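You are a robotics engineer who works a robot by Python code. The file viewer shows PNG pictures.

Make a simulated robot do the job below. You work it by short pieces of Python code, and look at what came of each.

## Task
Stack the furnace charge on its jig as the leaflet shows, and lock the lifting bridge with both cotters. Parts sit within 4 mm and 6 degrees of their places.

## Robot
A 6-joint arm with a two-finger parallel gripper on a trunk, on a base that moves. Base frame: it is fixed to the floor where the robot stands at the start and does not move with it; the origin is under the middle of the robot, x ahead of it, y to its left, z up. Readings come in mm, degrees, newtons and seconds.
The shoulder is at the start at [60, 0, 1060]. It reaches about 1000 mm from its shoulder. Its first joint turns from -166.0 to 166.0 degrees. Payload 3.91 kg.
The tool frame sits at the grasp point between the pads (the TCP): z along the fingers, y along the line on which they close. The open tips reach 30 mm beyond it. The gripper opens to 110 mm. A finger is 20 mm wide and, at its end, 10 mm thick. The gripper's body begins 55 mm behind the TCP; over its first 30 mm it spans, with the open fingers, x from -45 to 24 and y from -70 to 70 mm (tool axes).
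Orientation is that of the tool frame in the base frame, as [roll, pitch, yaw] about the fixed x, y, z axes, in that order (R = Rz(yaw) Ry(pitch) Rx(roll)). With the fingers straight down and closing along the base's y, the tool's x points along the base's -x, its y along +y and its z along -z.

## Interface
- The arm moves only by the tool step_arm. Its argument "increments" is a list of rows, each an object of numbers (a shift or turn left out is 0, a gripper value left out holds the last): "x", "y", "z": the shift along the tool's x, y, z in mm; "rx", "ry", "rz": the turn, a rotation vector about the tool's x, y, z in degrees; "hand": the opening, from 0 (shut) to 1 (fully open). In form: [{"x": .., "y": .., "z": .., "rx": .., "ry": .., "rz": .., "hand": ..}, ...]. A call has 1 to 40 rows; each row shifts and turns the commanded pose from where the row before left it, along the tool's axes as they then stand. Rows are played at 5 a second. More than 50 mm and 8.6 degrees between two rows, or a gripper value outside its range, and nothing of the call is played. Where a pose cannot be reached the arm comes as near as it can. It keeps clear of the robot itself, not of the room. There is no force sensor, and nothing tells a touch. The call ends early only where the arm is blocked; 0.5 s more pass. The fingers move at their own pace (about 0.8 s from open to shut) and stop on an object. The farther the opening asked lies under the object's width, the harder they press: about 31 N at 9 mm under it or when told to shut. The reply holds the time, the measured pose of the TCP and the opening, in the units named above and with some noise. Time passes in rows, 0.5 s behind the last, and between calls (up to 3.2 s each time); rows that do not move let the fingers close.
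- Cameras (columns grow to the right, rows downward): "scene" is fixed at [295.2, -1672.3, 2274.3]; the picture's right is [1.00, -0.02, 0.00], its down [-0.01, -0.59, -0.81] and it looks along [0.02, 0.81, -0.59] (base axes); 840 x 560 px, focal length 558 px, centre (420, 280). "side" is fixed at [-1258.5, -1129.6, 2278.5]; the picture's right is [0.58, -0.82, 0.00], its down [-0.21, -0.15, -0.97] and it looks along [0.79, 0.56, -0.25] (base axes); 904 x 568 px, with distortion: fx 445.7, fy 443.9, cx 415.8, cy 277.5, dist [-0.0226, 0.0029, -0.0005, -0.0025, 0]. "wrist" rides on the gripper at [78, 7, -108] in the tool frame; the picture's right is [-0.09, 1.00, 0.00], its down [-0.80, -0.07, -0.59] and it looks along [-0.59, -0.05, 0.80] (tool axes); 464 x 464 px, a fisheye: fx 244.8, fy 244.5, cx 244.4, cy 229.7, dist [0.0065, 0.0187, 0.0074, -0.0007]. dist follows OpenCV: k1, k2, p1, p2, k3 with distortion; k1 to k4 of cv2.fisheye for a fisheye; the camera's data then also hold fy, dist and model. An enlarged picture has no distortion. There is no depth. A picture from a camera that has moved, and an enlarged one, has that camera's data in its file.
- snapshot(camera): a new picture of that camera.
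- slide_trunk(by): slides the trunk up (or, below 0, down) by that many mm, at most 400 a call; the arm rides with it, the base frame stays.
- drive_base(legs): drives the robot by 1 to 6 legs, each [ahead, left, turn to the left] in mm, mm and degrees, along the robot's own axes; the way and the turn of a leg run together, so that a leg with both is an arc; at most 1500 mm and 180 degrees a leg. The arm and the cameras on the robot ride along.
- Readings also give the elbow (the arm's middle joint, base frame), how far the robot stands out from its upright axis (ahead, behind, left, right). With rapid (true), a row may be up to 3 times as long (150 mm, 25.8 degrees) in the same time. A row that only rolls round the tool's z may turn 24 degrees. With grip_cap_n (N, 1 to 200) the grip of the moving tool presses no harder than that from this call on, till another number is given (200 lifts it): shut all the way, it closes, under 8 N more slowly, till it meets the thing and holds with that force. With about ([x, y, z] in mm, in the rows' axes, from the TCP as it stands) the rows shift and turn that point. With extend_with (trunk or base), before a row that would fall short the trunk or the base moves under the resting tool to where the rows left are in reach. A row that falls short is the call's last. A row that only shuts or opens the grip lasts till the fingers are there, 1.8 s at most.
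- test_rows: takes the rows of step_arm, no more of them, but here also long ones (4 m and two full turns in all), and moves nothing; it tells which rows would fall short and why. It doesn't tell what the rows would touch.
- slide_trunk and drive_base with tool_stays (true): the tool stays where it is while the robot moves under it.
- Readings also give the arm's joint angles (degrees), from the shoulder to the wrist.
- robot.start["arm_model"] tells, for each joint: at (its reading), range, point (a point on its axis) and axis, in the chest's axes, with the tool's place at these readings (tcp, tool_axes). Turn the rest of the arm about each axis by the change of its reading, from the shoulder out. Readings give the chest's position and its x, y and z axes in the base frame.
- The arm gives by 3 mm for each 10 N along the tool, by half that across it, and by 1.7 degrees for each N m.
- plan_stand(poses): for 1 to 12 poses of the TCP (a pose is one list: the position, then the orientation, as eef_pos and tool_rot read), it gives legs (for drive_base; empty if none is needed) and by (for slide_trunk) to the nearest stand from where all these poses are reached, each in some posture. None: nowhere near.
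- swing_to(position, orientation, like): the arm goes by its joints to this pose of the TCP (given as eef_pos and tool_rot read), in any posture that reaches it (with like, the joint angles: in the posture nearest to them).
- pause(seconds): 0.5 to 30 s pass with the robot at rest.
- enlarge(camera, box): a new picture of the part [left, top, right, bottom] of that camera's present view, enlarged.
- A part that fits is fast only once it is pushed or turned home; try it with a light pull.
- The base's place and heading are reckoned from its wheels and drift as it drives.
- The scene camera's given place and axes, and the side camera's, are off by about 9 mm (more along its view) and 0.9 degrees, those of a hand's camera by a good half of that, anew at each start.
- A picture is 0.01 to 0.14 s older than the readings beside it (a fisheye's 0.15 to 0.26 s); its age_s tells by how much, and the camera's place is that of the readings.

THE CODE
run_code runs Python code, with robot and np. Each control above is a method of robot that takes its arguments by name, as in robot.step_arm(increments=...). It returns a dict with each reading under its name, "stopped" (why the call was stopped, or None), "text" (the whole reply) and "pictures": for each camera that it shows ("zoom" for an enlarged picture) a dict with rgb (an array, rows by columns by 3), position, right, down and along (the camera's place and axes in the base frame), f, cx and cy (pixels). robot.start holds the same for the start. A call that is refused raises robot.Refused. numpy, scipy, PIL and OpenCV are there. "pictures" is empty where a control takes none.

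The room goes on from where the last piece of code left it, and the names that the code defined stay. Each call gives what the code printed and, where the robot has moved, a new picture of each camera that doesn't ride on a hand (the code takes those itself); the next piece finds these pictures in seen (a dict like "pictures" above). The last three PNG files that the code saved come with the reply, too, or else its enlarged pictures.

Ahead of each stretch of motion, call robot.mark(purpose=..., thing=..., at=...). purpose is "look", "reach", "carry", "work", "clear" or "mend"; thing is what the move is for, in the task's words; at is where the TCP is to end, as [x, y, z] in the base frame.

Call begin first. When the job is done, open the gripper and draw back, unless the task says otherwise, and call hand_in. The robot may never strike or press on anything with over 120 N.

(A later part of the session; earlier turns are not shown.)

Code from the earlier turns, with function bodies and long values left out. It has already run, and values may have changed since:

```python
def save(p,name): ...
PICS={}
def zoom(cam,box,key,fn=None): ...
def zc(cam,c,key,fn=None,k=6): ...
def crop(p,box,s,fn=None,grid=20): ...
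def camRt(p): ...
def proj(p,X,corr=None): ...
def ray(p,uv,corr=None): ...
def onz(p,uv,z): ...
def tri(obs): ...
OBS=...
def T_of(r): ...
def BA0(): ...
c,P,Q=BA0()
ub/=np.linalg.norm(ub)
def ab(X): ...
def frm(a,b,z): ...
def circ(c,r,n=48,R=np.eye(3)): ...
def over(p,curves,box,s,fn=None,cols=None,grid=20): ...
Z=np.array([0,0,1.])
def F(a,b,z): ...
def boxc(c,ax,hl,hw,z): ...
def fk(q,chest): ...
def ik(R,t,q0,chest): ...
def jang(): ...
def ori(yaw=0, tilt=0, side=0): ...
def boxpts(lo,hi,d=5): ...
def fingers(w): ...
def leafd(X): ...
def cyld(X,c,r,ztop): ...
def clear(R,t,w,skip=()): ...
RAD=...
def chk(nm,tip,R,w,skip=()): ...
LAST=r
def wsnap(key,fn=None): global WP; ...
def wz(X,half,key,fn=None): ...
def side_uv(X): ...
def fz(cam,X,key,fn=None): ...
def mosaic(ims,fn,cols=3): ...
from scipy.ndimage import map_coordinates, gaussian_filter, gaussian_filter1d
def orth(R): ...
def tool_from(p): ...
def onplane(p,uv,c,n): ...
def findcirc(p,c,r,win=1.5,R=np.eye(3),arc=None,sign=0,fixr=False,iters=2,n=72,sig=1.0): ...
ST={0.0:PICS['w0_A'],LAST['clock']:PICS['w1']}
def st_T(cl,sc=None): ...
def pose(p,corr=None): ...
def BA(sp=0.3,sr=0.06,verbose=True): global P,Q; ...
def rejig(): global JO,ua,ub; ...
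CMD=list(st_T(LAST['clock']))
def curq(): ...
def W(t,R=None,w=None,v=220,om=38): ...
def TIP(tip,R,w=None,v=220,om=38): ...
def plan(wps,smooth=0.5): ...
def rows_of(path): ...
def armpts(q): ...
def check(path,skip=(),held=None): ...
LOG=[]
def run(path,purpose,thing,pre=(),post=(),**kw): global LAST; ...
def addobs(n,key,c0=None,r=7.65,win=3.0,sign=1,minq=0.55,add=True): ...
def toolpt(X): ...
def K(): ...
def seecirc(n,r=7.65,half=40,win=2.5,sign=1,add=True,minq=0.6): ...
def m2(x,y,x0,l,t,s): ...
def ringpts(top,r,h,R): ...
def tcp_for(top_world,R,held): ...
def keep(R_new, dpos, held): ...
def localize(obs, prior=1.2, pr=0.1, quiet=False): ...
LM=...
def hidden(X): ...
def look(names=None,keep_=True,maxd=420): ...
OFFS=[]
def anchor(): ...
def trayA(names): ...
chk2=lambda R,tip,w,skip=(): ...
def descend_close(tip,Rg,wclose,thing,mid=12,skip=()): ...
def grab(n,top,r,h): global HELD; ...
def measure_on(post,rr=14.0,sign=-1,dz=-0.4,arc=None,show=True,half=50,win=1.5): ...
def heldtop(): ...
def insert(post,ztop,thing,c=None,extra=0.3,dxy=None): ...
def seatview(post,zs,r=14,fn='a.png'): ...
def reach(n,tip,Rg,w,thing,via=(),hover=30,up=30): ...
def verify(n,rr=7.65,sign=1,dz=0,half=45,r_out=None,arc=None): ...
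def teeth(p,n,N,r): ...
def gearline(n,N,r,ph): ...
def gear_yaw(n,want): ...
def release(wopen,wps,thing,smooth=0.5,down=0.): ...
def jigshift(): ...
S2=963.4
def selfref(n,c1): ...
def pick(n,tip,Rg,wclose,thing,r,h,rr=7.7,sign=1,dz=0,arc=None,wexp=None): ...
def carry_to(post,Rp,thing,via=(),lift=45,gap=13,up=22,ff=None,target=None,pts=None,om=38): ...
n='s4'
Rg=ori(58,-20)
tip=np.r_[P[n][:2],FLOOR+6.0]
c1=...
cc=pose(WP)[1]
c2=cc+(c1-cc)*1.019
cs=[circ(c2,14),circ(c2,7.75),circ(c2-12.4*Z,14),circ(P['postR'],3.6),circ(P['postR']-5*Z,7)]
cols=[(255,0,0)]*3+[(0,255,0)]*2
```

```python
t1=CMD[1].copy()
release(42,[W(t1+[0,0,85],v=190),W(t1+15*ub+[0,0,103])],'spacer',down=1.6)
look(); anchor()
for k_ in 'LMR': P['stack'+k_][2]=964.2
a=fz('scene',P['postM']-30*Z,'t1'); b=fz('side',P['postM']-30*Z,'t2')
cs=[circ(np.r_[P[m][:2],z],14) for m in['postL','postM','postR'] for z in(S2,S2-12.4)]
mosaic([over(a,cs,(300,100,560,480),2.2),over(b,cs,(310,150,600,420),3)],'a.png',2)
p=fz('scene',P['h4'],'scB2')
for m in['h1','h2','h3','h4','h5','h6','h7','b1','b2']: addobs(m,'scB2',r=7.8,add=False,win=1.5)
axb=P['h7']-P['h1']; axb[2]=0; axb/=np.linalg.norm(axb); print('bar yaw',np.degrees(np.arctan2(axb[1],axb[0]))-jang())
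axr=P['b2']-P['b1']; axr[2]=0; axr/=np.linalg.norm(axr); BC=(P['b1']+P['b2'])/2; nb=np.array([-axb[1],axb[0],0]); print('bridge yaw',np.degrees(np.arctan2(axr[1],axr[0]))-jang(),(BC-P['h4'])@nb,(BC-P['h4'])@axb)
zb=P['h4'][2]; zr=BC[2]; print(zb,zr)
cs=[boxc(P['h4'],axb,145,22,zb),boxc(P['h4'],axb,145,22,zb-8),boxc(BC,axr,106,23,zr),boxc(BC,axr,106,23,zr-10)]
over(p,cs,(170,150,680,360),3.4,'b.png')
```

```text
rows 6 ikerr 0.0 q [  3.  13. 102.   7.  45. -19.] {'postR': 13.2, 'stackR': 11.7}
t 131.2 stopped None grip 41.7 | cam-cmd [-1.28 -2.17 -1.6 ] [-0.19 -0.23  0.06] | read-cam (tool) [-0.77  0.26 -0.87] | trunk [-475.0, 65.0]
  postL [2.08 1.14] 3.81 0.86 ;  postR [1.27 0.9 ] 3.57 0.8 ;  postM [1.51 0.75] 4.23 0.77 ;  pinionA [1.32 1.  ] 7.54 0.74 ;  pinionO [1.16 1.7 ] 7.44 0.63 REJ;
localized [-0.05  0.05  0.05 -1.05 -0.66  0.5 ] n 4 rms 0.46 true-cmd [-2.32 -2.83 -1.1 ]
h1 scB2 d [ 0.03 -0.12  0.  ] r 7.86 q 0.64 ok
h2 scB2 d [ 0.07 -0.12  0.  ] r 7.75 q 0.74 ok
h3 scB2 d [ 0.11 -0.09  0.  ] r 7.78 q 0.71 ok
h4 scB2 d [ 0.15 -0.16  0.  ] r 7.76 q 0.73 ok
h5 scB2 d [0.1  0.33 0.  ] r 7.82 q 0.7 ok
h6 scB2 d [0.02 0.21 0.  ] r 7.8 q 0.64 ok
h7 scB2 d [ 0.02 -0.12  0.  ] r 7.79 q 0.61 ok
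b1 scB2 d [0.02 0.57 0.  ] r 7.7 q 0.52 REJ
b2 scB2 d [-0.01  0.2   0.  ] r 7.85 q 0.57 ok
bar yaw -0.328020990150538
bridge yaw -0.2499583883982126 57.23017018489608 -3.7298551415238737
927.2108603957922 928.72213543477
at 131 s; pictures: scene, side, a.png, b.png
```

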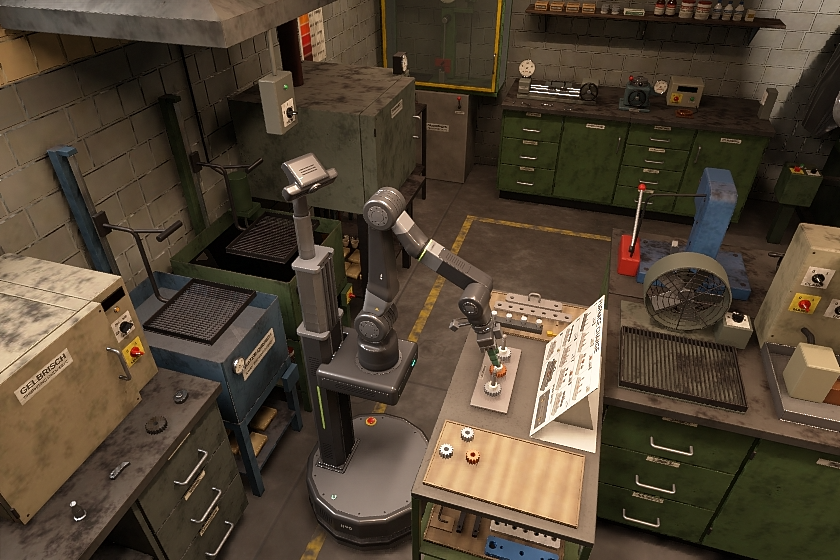

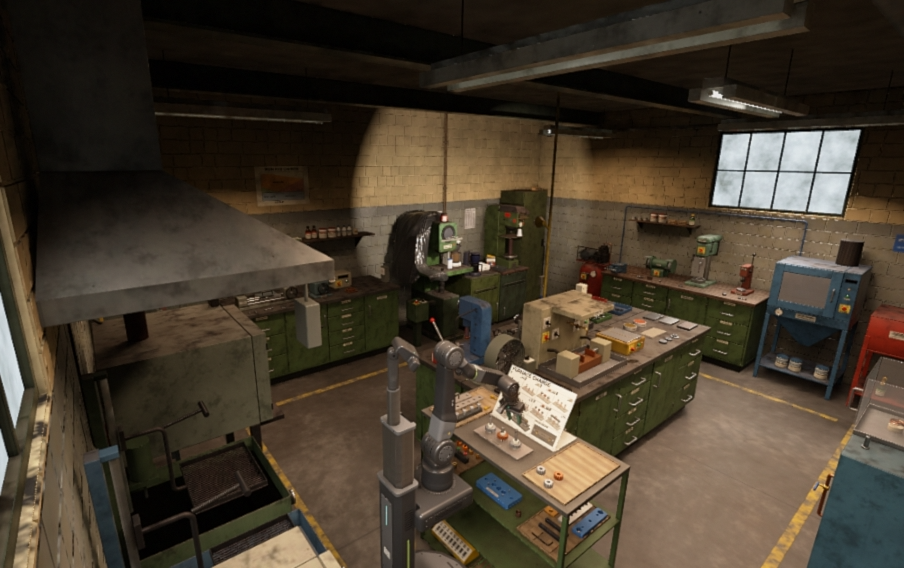

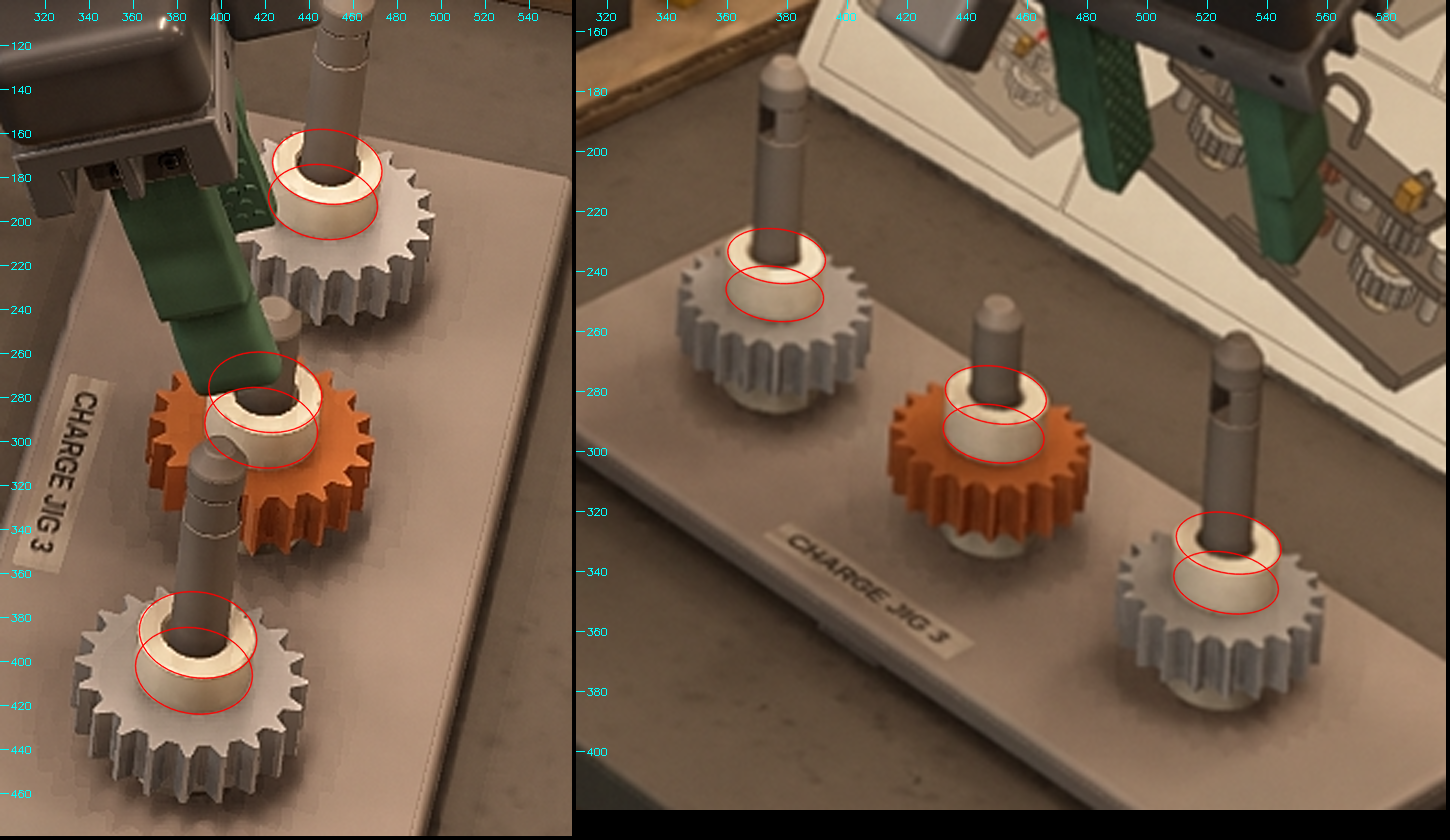

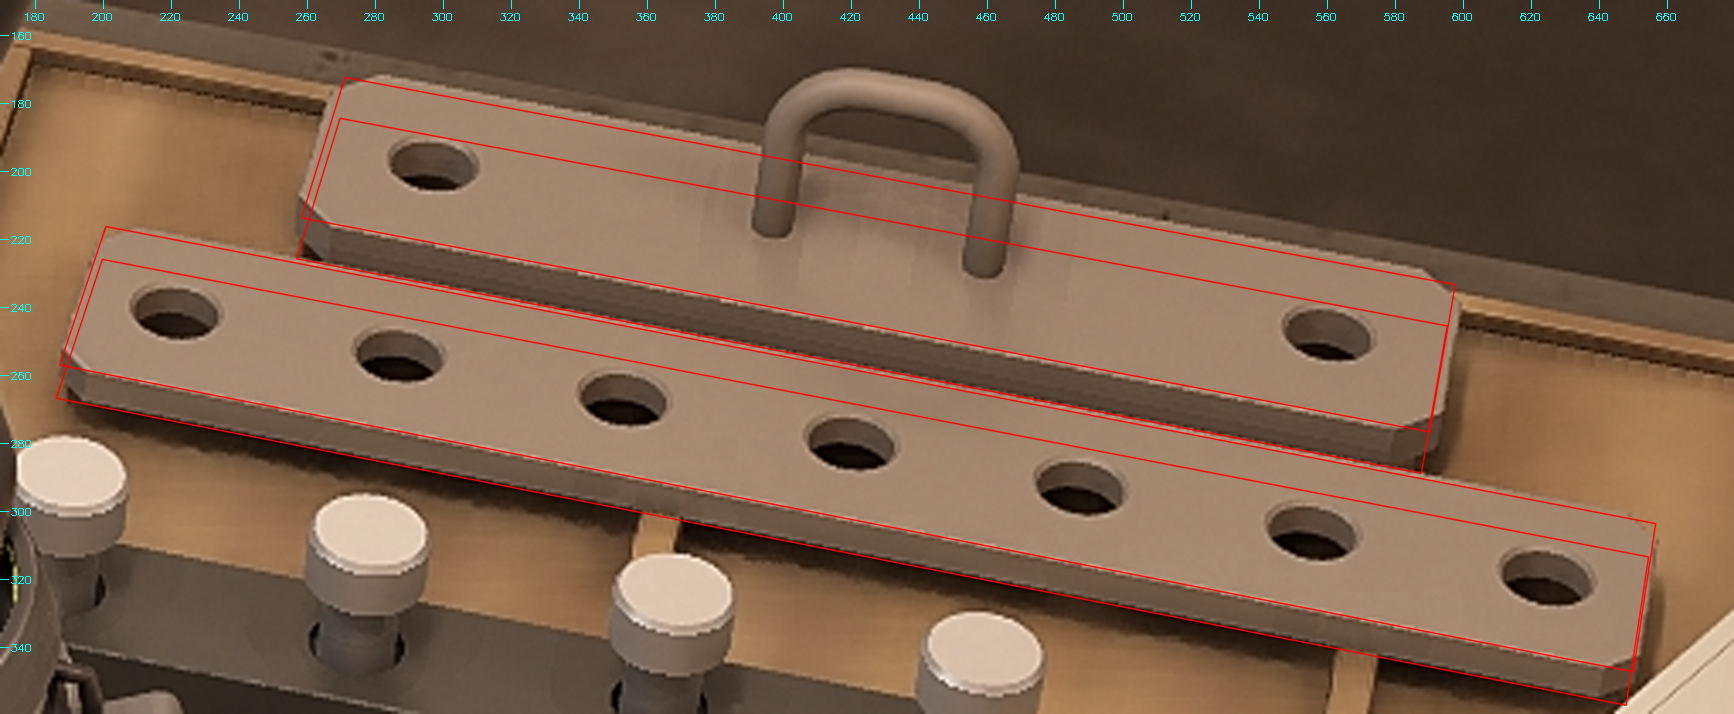

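```python
byaw=np.degrees(np.arctan2(axb[1],axb[0]))-jang(); Rg=ori(byaw,0); tip=P['h4']-6*Z
RAD['bridgeH']=20; P['bridgeH']=BC+[0,0,42]; RAD['bridgeH']=5
if reach('bar',tip,Rg,46,'carrier bar',via=[TIP(frm(25,130,1058),ori(4,-7))],hover=24,up=40):
    look(); anchor(); print(OFFS[-1])
    p=wz(P['h4']-18*axb+10*nb,70,K()+'_t')
    cs=[boxc(P['h4'],axb,145,22,zb),boxc(BC,axr,107,24,zr),boxc(BC,axr,107,24,zr-9)]; cs=[np.vstack([np.linspace(c[i],c[i+1],30) for i in range(4)]) for c in cs]
    cs=[c[(c-pose(p)[1])@p['along']>20] for c in cs]
    mosaic([WP,over(p,cs,(0,0,464,464),2.5)],'a.png')
```

```text
rows 15 ikerr 0.0 q [-43.  50.  64.  -0.  66.  43.] {'bridgeH': 14.3}
t 135.4 stopped None grip 45.6 | cam-cmd [ 2.83  2.52 -2.2 ] [-0.32 -0.36  0.18] | read-cam (tool) [-0.9   0.95 -0.18] | trunk [-475.0, 65.0]
  h2 [-1.51  0.29] 8.45 0.66 REJ;  h3 [-0.84  0.49] 7.9 0.89 ;  h4 [-0.12 -0.09] 8.66 0.83 REJ;  h5 [-0.72  0.82] 7.92 1.0 ;  b1 [-1.01  0.65] 7.91 0.94 ;
localized [-0.01 -0.02 -0.1   1.42 -0.37 -0.05] n 3 rms 0.44 true-cmd [ 4.24  2.15 -2.25]
(135.4, array([ 4.24,  2.15, -2.25]), array([-0.33, -0.38,  0.08]))
at 135 s; pictures: scene, side, a.png
```

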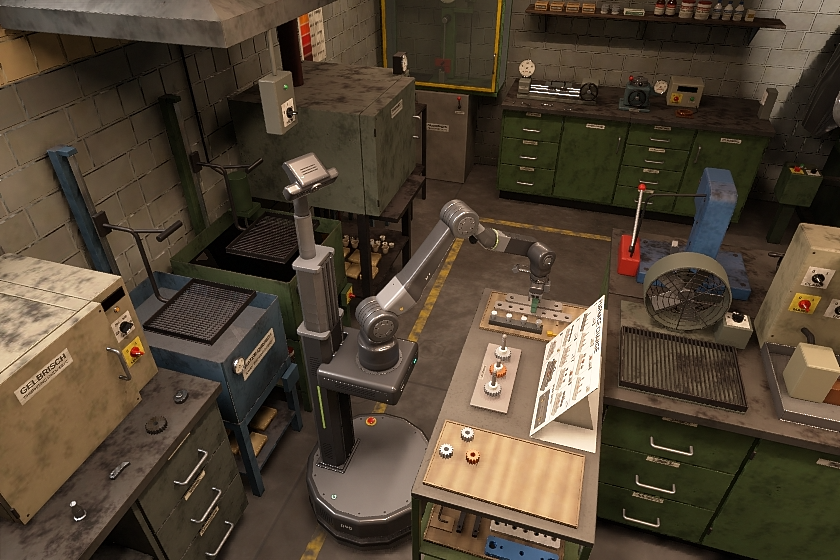

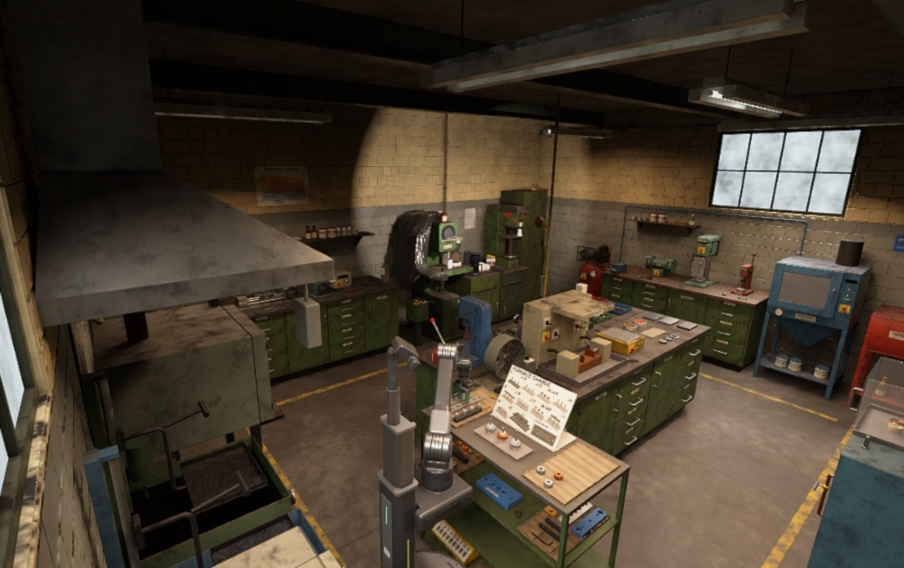

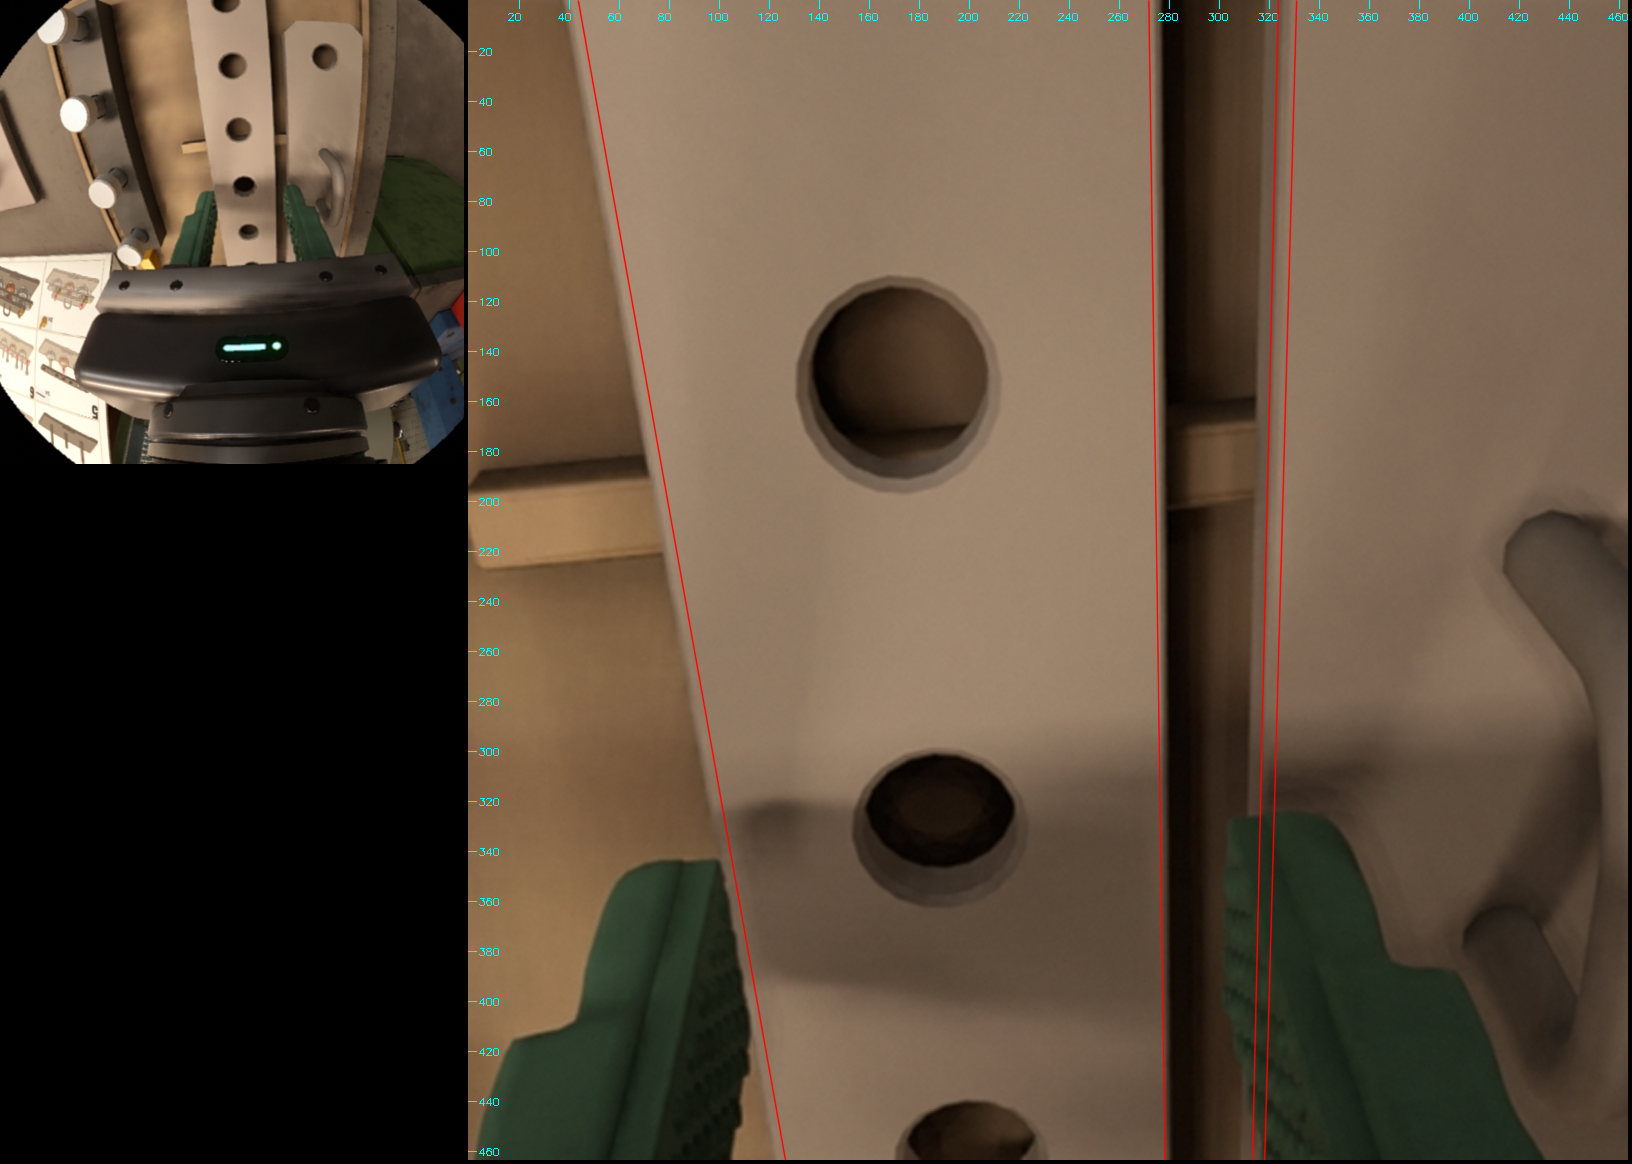

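```python
def edge(p,A,B,nrm,win=2.0,sign=0,n=25):
    im=gaussian_filter(p['rgb'].astype(float).sum(2),0.8); s=np.linspace(-win,win,61); out=[]
    for X in np.linspace(A,B,n):
        uv=proj(p,X+s[:,None]*nrm)
        if uv.min()<1 or uv[:,0].max()>im.shape[1]-2 or uv[:,1].max()>im.shape[0]-2: continue
        g=np.gradient(map_coordinates(im,[uv[:,1],uv[:,0]],order=1)); g=np.abs(g) if sign==0 else sign*g; g=gaussian_filter1d(g,1.5); out.append(s[np.argmax(g)])
    return np.array(out)
C=P['h4']; pg=wz(C-42*axb+28*nb,38,K()+'_gap'); pl=wz(C-42*axb-15*nb,38,K()+'_l')
print('bar +',22+np.median(edge(pg,C-60*axb+22*nb,C-35*axb+22*nb,nb,sign=-1)),'bar -',22+np.median(edge(pl,C-55*axb-22*nb,C-25*axb-22*nb,-nb)))
R,t=st_T(LAST['clock']); pf=wz(R@np.array([10,27,24])+t,38,K()+'_f')
g=[[R@np.array([10,y,z])+t for z in np.linspace(10,30,5)] for y in(22.8,27.8,32.8)]+[[R@np.array([10,y,z])+t for y in(22.8,32.8)] for z in(30,25,20)]
L=lambda y,z:[np.r_[(C+s*axb+y*nb)[:2],z] for s in(-60,-45)]
mosaic([over(pg,[L(22.7,zb),L(32.5,zb+2),L(32.5,zb-6.5)],(0,0,464,464),2),over(pf,g,(132,132,332,332),4.6)],'a.png')
```

```text
bar + 22.933333333333334 bar - 23.133333333333333
at 135 s; pictures: a.png
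```

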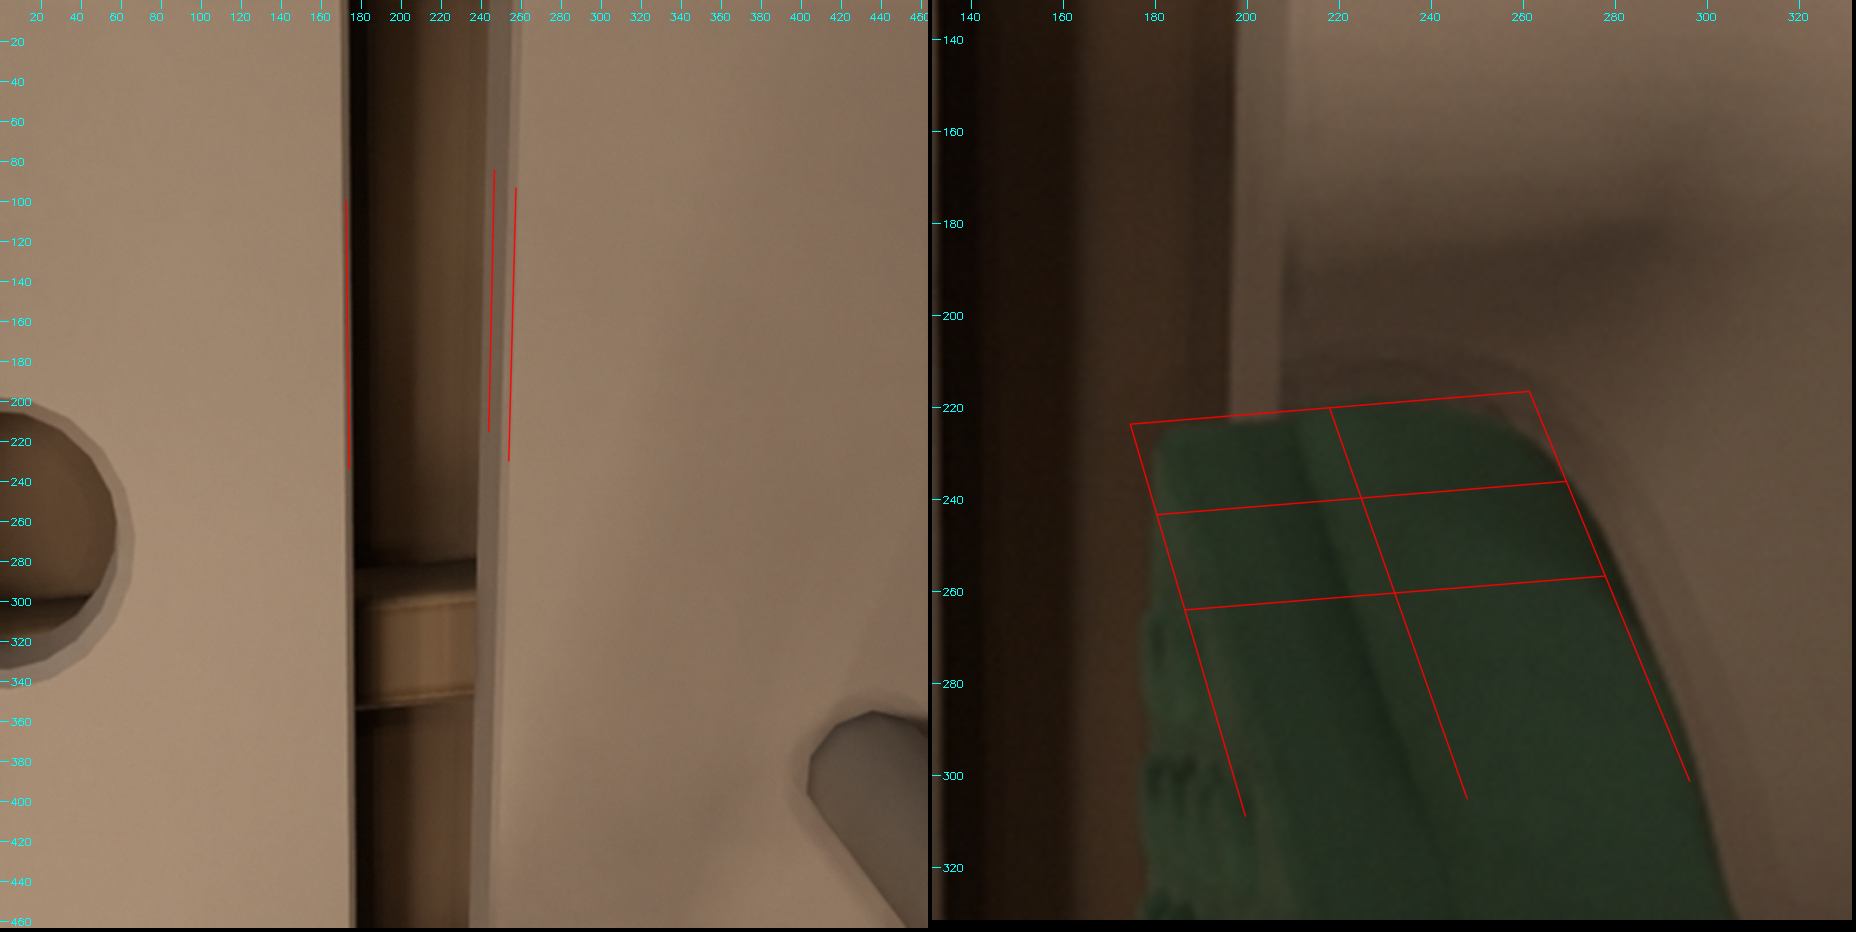

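```python
BT=zb+0.8
path=plan([TIP(np.r_[C[:2],BT+10],Rg,40,v=30),TIP(np.r_[C[:2],BT+5],Rg,v=25)],0.3); check(path)
run(path,'reach','carrier bar')
for m in['h1','h2','h3','h4','h5','h6','h7','b1','b2']: LM[m]=(7.9,1)
for i in range(1,5): LM['pin%d'%i]=None; LM.pop('pin%d'%i)
def findhole(p,c0,win=2.5):
    c1,r1,ql,_=findcirc(p,c0,8.3,win=win,sign=1,iters=3)
    ca,ra,qa,_=findcirc(p,c1,7.9,win=0.45,sign=1,iters=2,sig=0.7)
    return ca,ra,qa
def look(names=None,keep_=True,maxd=420):
    localize([],quiet=True); obs=[]; c=pose(WP)[1]
    for n in (names or LM):
        if n not in LM or hidden(P[n]) or np.linalg.norm(P[n]-c)>maxd: continue
        r_,sg=LM[n]; key=K()+'_'+n; p=wz(P[n],40,key)
        c1,r1,ql,_=findcirc(p,P[n],r_,win=3.0 if r_>5 else 2.2,sign=sg,iters=4); ok=ql>0.7 and abs(r1/r_-1)<(0.04 if r_>5 else 0.09)
        if not ok and n[0] in'hb' and r1>8.2:
            c1,r1,ql,_=findcirc(p,P[n]*[0,0,1]+c1*[1,1,0]+0.8*Z,8.7,win=0.9,sign=1,iters=3); ok=ql>0.7 and abs(r1/8.7-1)<0.04; c1=c1-0.8*Z
        print(' ',n,(c1-P[n])[:2],round(r1,2),round(ql,2),'' if ok else 'REJ',end=';')
        if ok: obs.append((n,key,tuple(proj(p,c1))))
    print(); localize([(P[n],k_,uv) for n,k_,uv in obs])
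    if keep_:
        for n,k_,uv in obs: OBS[n].append((k_,uv))
    return obs
look(); anchor(); R,t=st_T(LAST['clock']); tp=t+30*R[:,2]; print('tip vs bar centre: along',(tp-C)@axb,'across',(tp-C)@nb,'above',tp[2]-BT)
p=wz(C-10*axb,65,K()+'_t'); a=fz('scene',C,'t1'); b=fz('side',C,'t2')
tipl=[[R@np.array([x,s*y,30])+t for x,y in[(10,20),(-10,20),(-10,30),(10,30),(10,20)]] for s in(1,-1)]
mosaic([over(p,[L(23,zb),L(-23,zb)],(0,0,464,464),1.5),over(a,tipl,(360,200,480,330),5),over(b,tipl,(400,230,510,330),5)],'a.png')
```

```text
rows 4 ikerr 0.0 q [-43.  51.  64.  -0.  64.  43.] {'bridgeH': 12.5, 'floor': 20.0}
t 137.1 stopped None grip 40.6 | cam-cmd [-4.06  1.21  0.18] [-0.39 -0.07  0.13] | read-cam (tool) [-1.87  0.55 -1.11] | trunk [-475.0, 65.0]
  h2 [-2.02  2.22] 8.27 0.7 REJ;  h3 [-1.78  2.54] 7.83 0.92 ;  h4 [-1.86  2.23] 8.52 0.85 ;  h5 [-2.37  3.15] 7.85 1.0 ;  b1 [-1.58  2.17] 7.86 0.94 ;
localized [-0.02 -0.03 -0.02  2.46 -2.46  1.44] n 4 rms 1.5 true-cmd [-1.6  -1.26  1.62]
tip vs bar centre: along -0.9854392192404178 across -1.8985505221377357 above 6.616195094502132
at 137 s; pictures: scene, side, a.png
```

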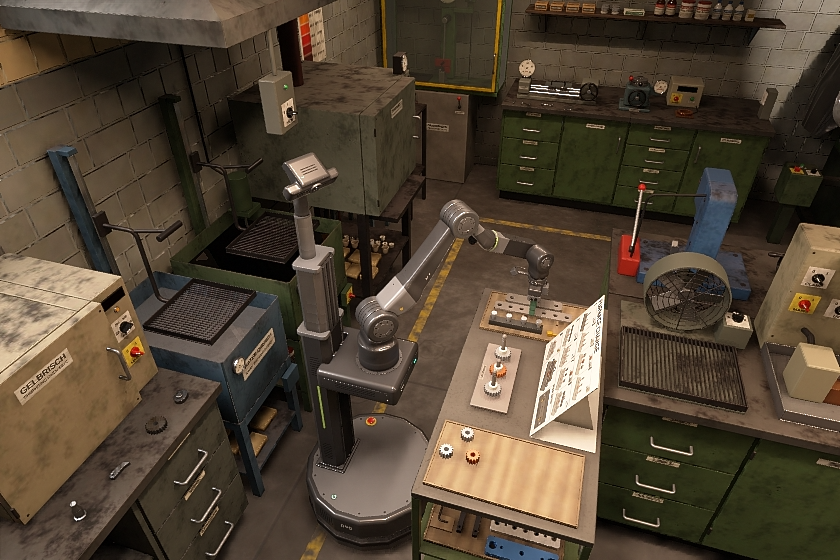

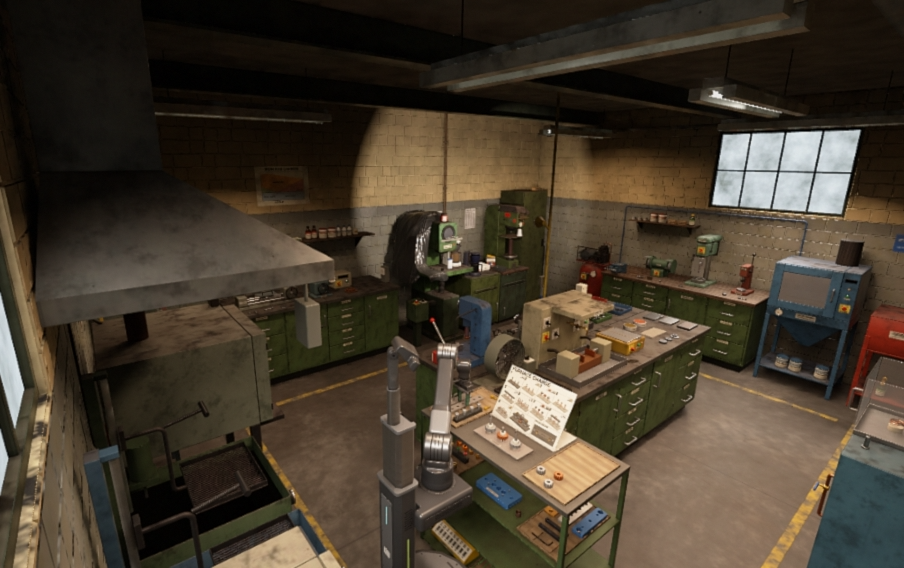

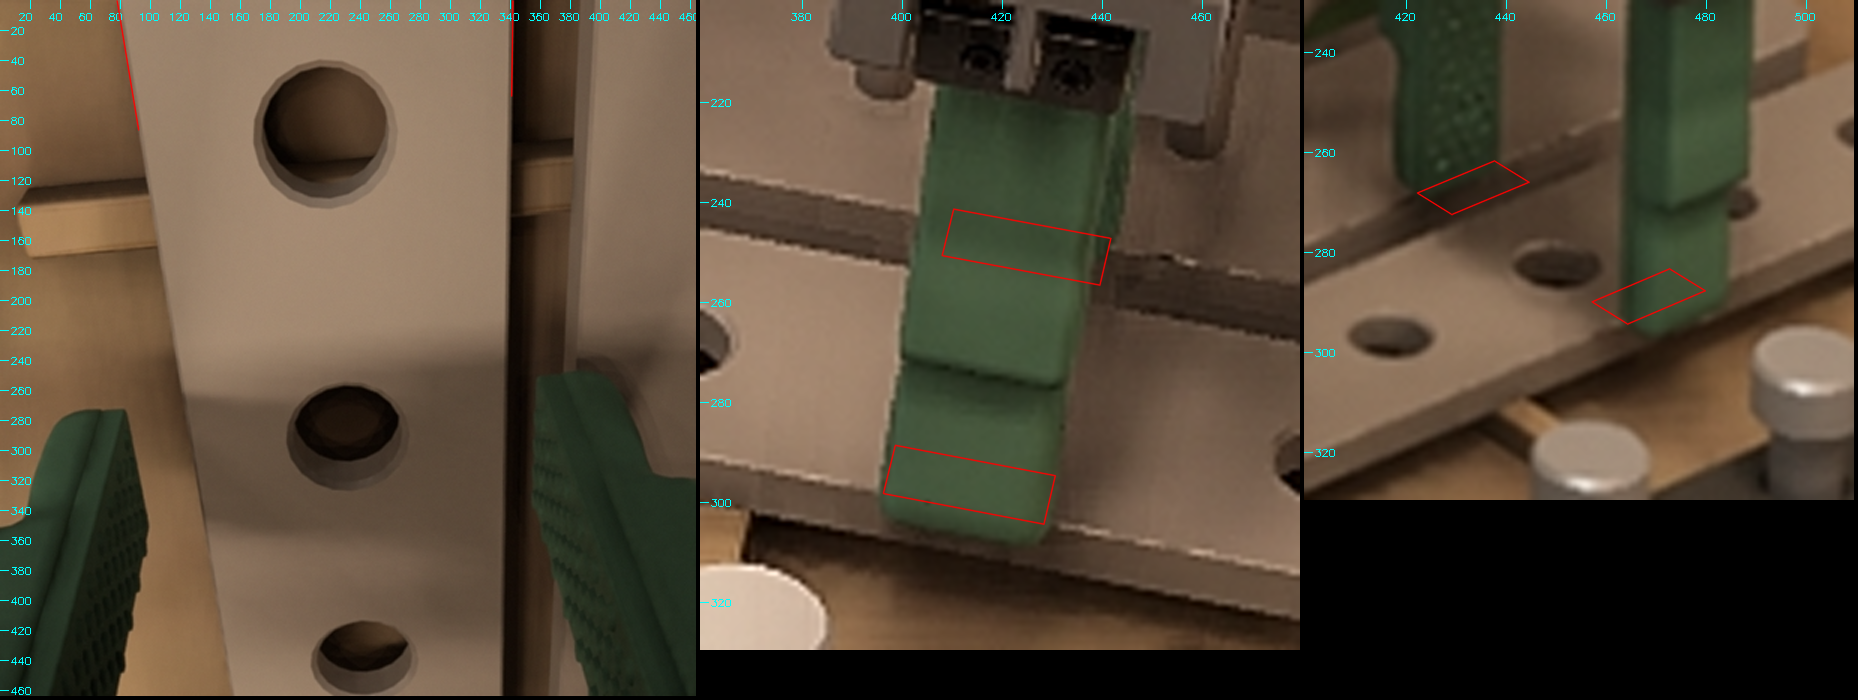

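```python
def opening_seen():
    R,t=st_T(LAST['clock']); p=wz((250,200),75,'tmp'); return p
for m in OBS: OBS[m]=[o for o in OBS[m] if not o[0].startswith(K()+'_')]
r=robot.pause(seconds=0.5); print(r['text']); LAST=r; w=wsnap(K()); ST[r['clock']]=w; R,t=tool_from(w); LOG.append((CMD[0].copy(),CMD[1].copy(),R,t,*T_of(r)))
look(); anchor(); R,t=st_T(LAST['clock']); tp=t+30*R[:,2]; print('tip vs bar centre: along',(tp-C)@axb,'across',(tp-C)@nb,'above',tp[2]-BT)
p=wz(C-10*axb,65,K()+'_t'); a=fz('scene',C,'t1'); b=fz('side',C,'t2')
tipl=[[R@np.array([x,s*y,30])+t for x,y in[(10,20),(-10,20),(-10,30),(10,30),(10,20)]] for s in(1,-1)]
mosaic([over(p,[L(23,zb),L(-23,zb)]+tipl,(0,0,464,464),1.5),over(a,tipl,(360,200,480,330),5),over(b,tipl,(400,230,510,330),5)],'a.png')
```

```text
clock: 137.6
eef_pos: [763.9, -40.3, 964.3]
tool_rot: [-179.6, 0.1, 161.3]
grip_width: 40.6
joint angles: [-43.4, 50.7, 0.0, 65.0, -0.4, 64.4, 43.4]
elbow: [458.0, -106.6, 1371.6]
trunk travel left (down, up): [-475.0, 65.0]
robot x, y, heading: [127.8, -215.2, -18.9]
stands out: [595.0, 280.0, 473.0, 280.0]
chest position: [130.7, -210.9, 1059.6]
chest axes: [[0.946, -0.324, -0.0012], [0.324, 0.946, -0.0014], [0.0016, 0.001, 1.0]]
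  h2 [-1.53  2.24] 7.72 0.92 ;  h3 [-1.83  2.14] 7.83 0.93 ;  h4 [-1.87  1.81] 8.53 0.87 ;  h5 [-2.39  2.68] 7.85 0.99 ;  b1 [-1.65  1.85] 7.87 0.94 ;
localized [-0.02 -0.03  0.01  2.59 -2.11  1.35] n 5 rms 1.38 true-cmd [ 0.02  0.24 -0.09]
tip vs bar centre: along -1.045251122503593 across -1.6591945573443332 above 6.524993532711392
at 138 s; pictures: scene, side, a.png
```

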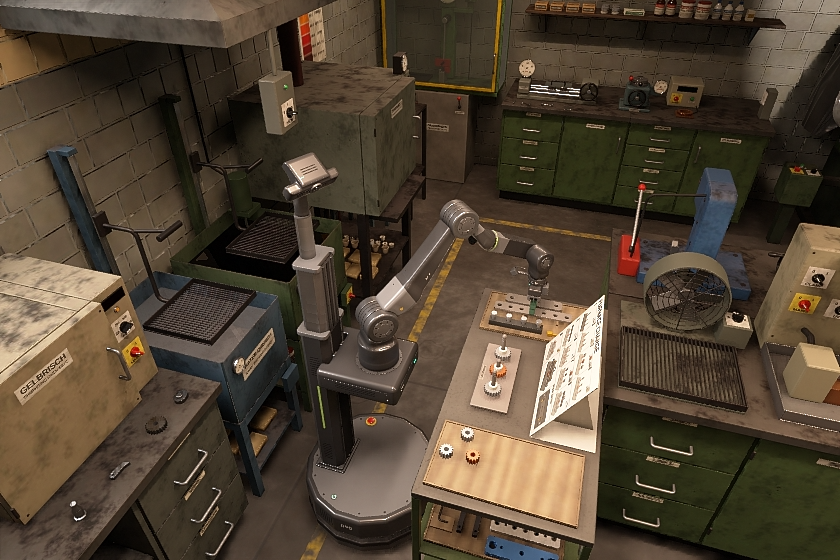

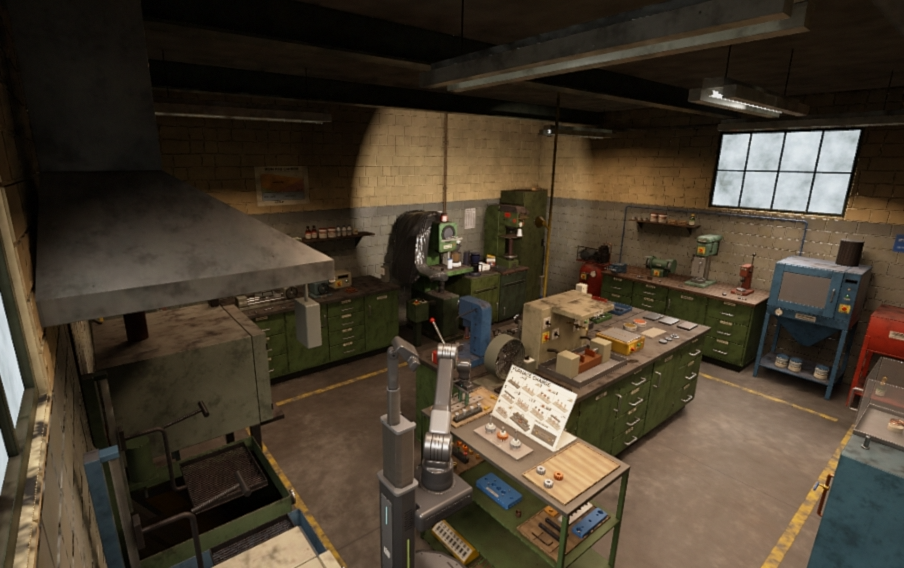

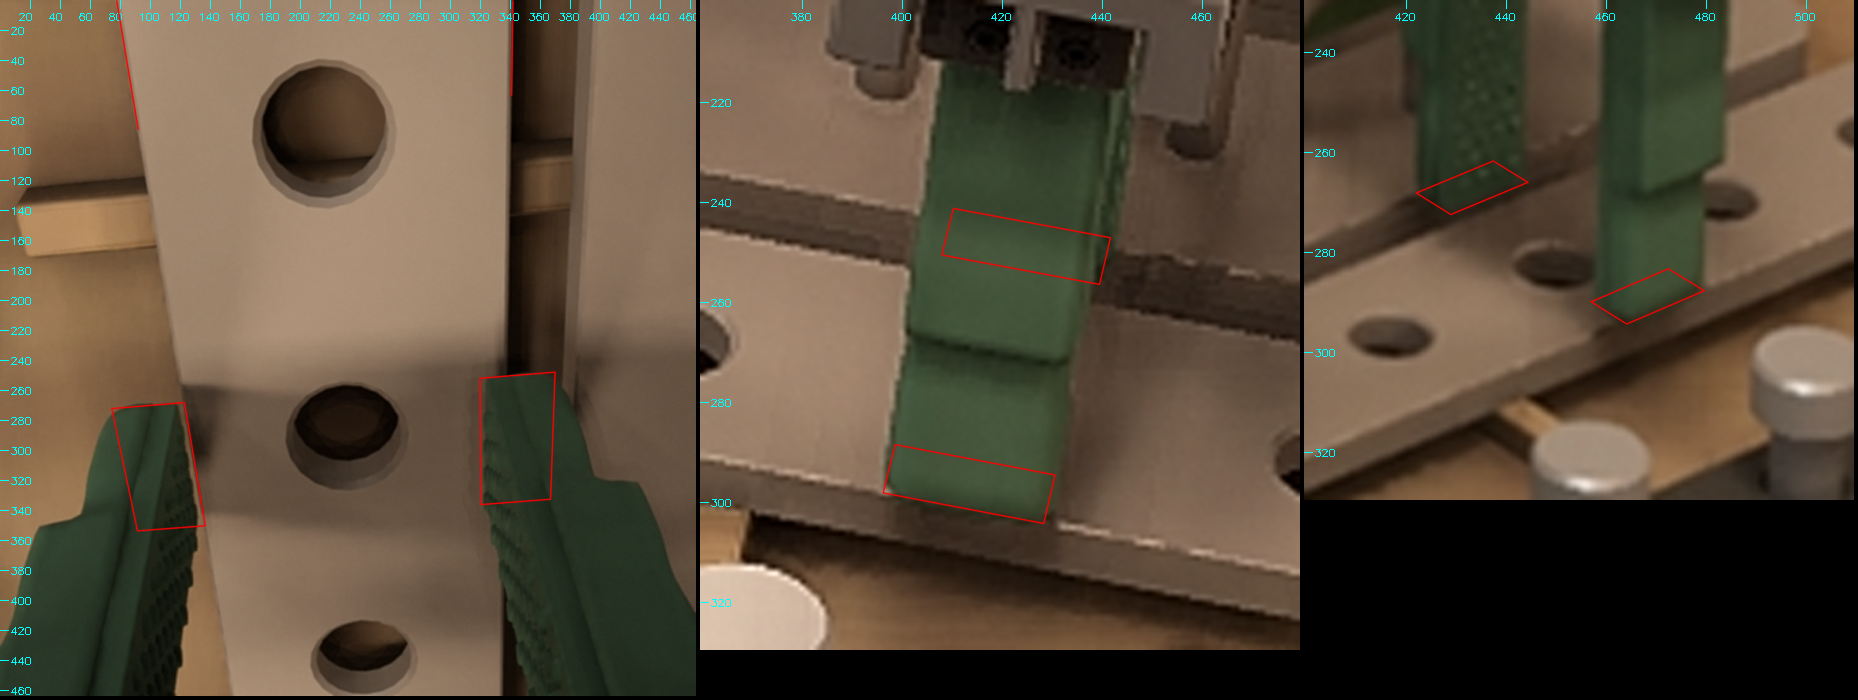

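```python
for m in OBS: OBS[m]=[o for o in OBS[m] if not (o[0].startswith(K()+'_') and m=='h4')]
def row(dw=(0,0,0),hand=None):
    d=CMD[0].T@np.asarray(dw,float); CMD[1]=CMD[1]+np.asarray(dw,float); r=dict(x=float(d[0]),y=float(d[1]),z=float(d[2]))
    if hand is not None: r['hand']=hand/110
    return r
rows=[row(1.4*nb+0.9*axb-2.5*Z),row(-2.8*Z),row(-2.0*Z),row(),row(hand=50),row(),row(-2.9*Z),row(-2.9*Z),row()]
run(None,'reach','carrier bar',pre=rows)
LM.pop('b1'); LM.pop('b2'); LM.pop('h4'); look(); anchor(); R,t=st_T(LAST['clock']); tp=t+30*R[:,2]; print('tip vs bar centre: along',(tp-C)@axb,'across',(tp-C)@nb,'above',tp[2]-BT)
p=wz(C-10*axb,65,K()+'_t'); a=fz('scene',C,K()+'_sc'); b=fz('side',C,'t2')
tipl=[[R@np.array([x,s*y,30])+t for x,y in[(10,25),(-10,25),(-10,35),(10,35),(10,25)]] for s in(1,-1)]
mosaic([over(p,[L(23,zb),L(-23,zb),L(32.1,zb+2)]+tipl,(0,0,464,464),1.5),over(a,tipl,(360,200,480,330),5),over(b,tipl,(400,230,510,330),5)],'a.png')
for m in['h1','h2','h6','h7','b1','b2']: addobs(m,K()+'_sc',r=7.8,add=False,win=3)
```

```text
t 139.7 stopped None grip 49.9 | cam-cmd [ 0.25 -0.89  6.32] [ 0.05 -0.31  0.28] | read-cam (tool) [ 0.56  0.44 -2.45] | trunk [-475.0, 65.0]
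  h2 [-0.94  1.54] 8.31 0.72 REJ;  h3 [-0.38  1.79] 7.88 0.93 ;  h5 [-0.56  2.23] 7.9 1.0 ;
localized [-0.01 -0.   -0.1  -0.01 -1.56  1.77] n 2 rms 0.61 true-cmd [ 0.24 -2.45  8.09]
tip vs bar centre: along 0.9037964313774285 across -2.2321293747879425 above 1.512269122661337
h1 w139.7_sc d [0.24 0.15 0.  ] r 7.81 q 0.72 ok
h2 w139.7_sc d [0.25 0.06 0.  ] r 7.8 q 0.61 ok
h6 w139.7_sc d [0.12 0.36 0.  ] r 7.73 q 0.64 ok
h7 w139.7_sc d [0.09 0.1  0.  ] r 7.79 q 0.67 ok
b1 w139.7_sc d [0.52 1.45 0.  ] r 7.82 q 0.58 ok
b2 w139.7_sc d [0.58 1.58 0.  ] r 7.78 q 0.54 REJ
at 140 s; pictures: scene, side, a.png
```

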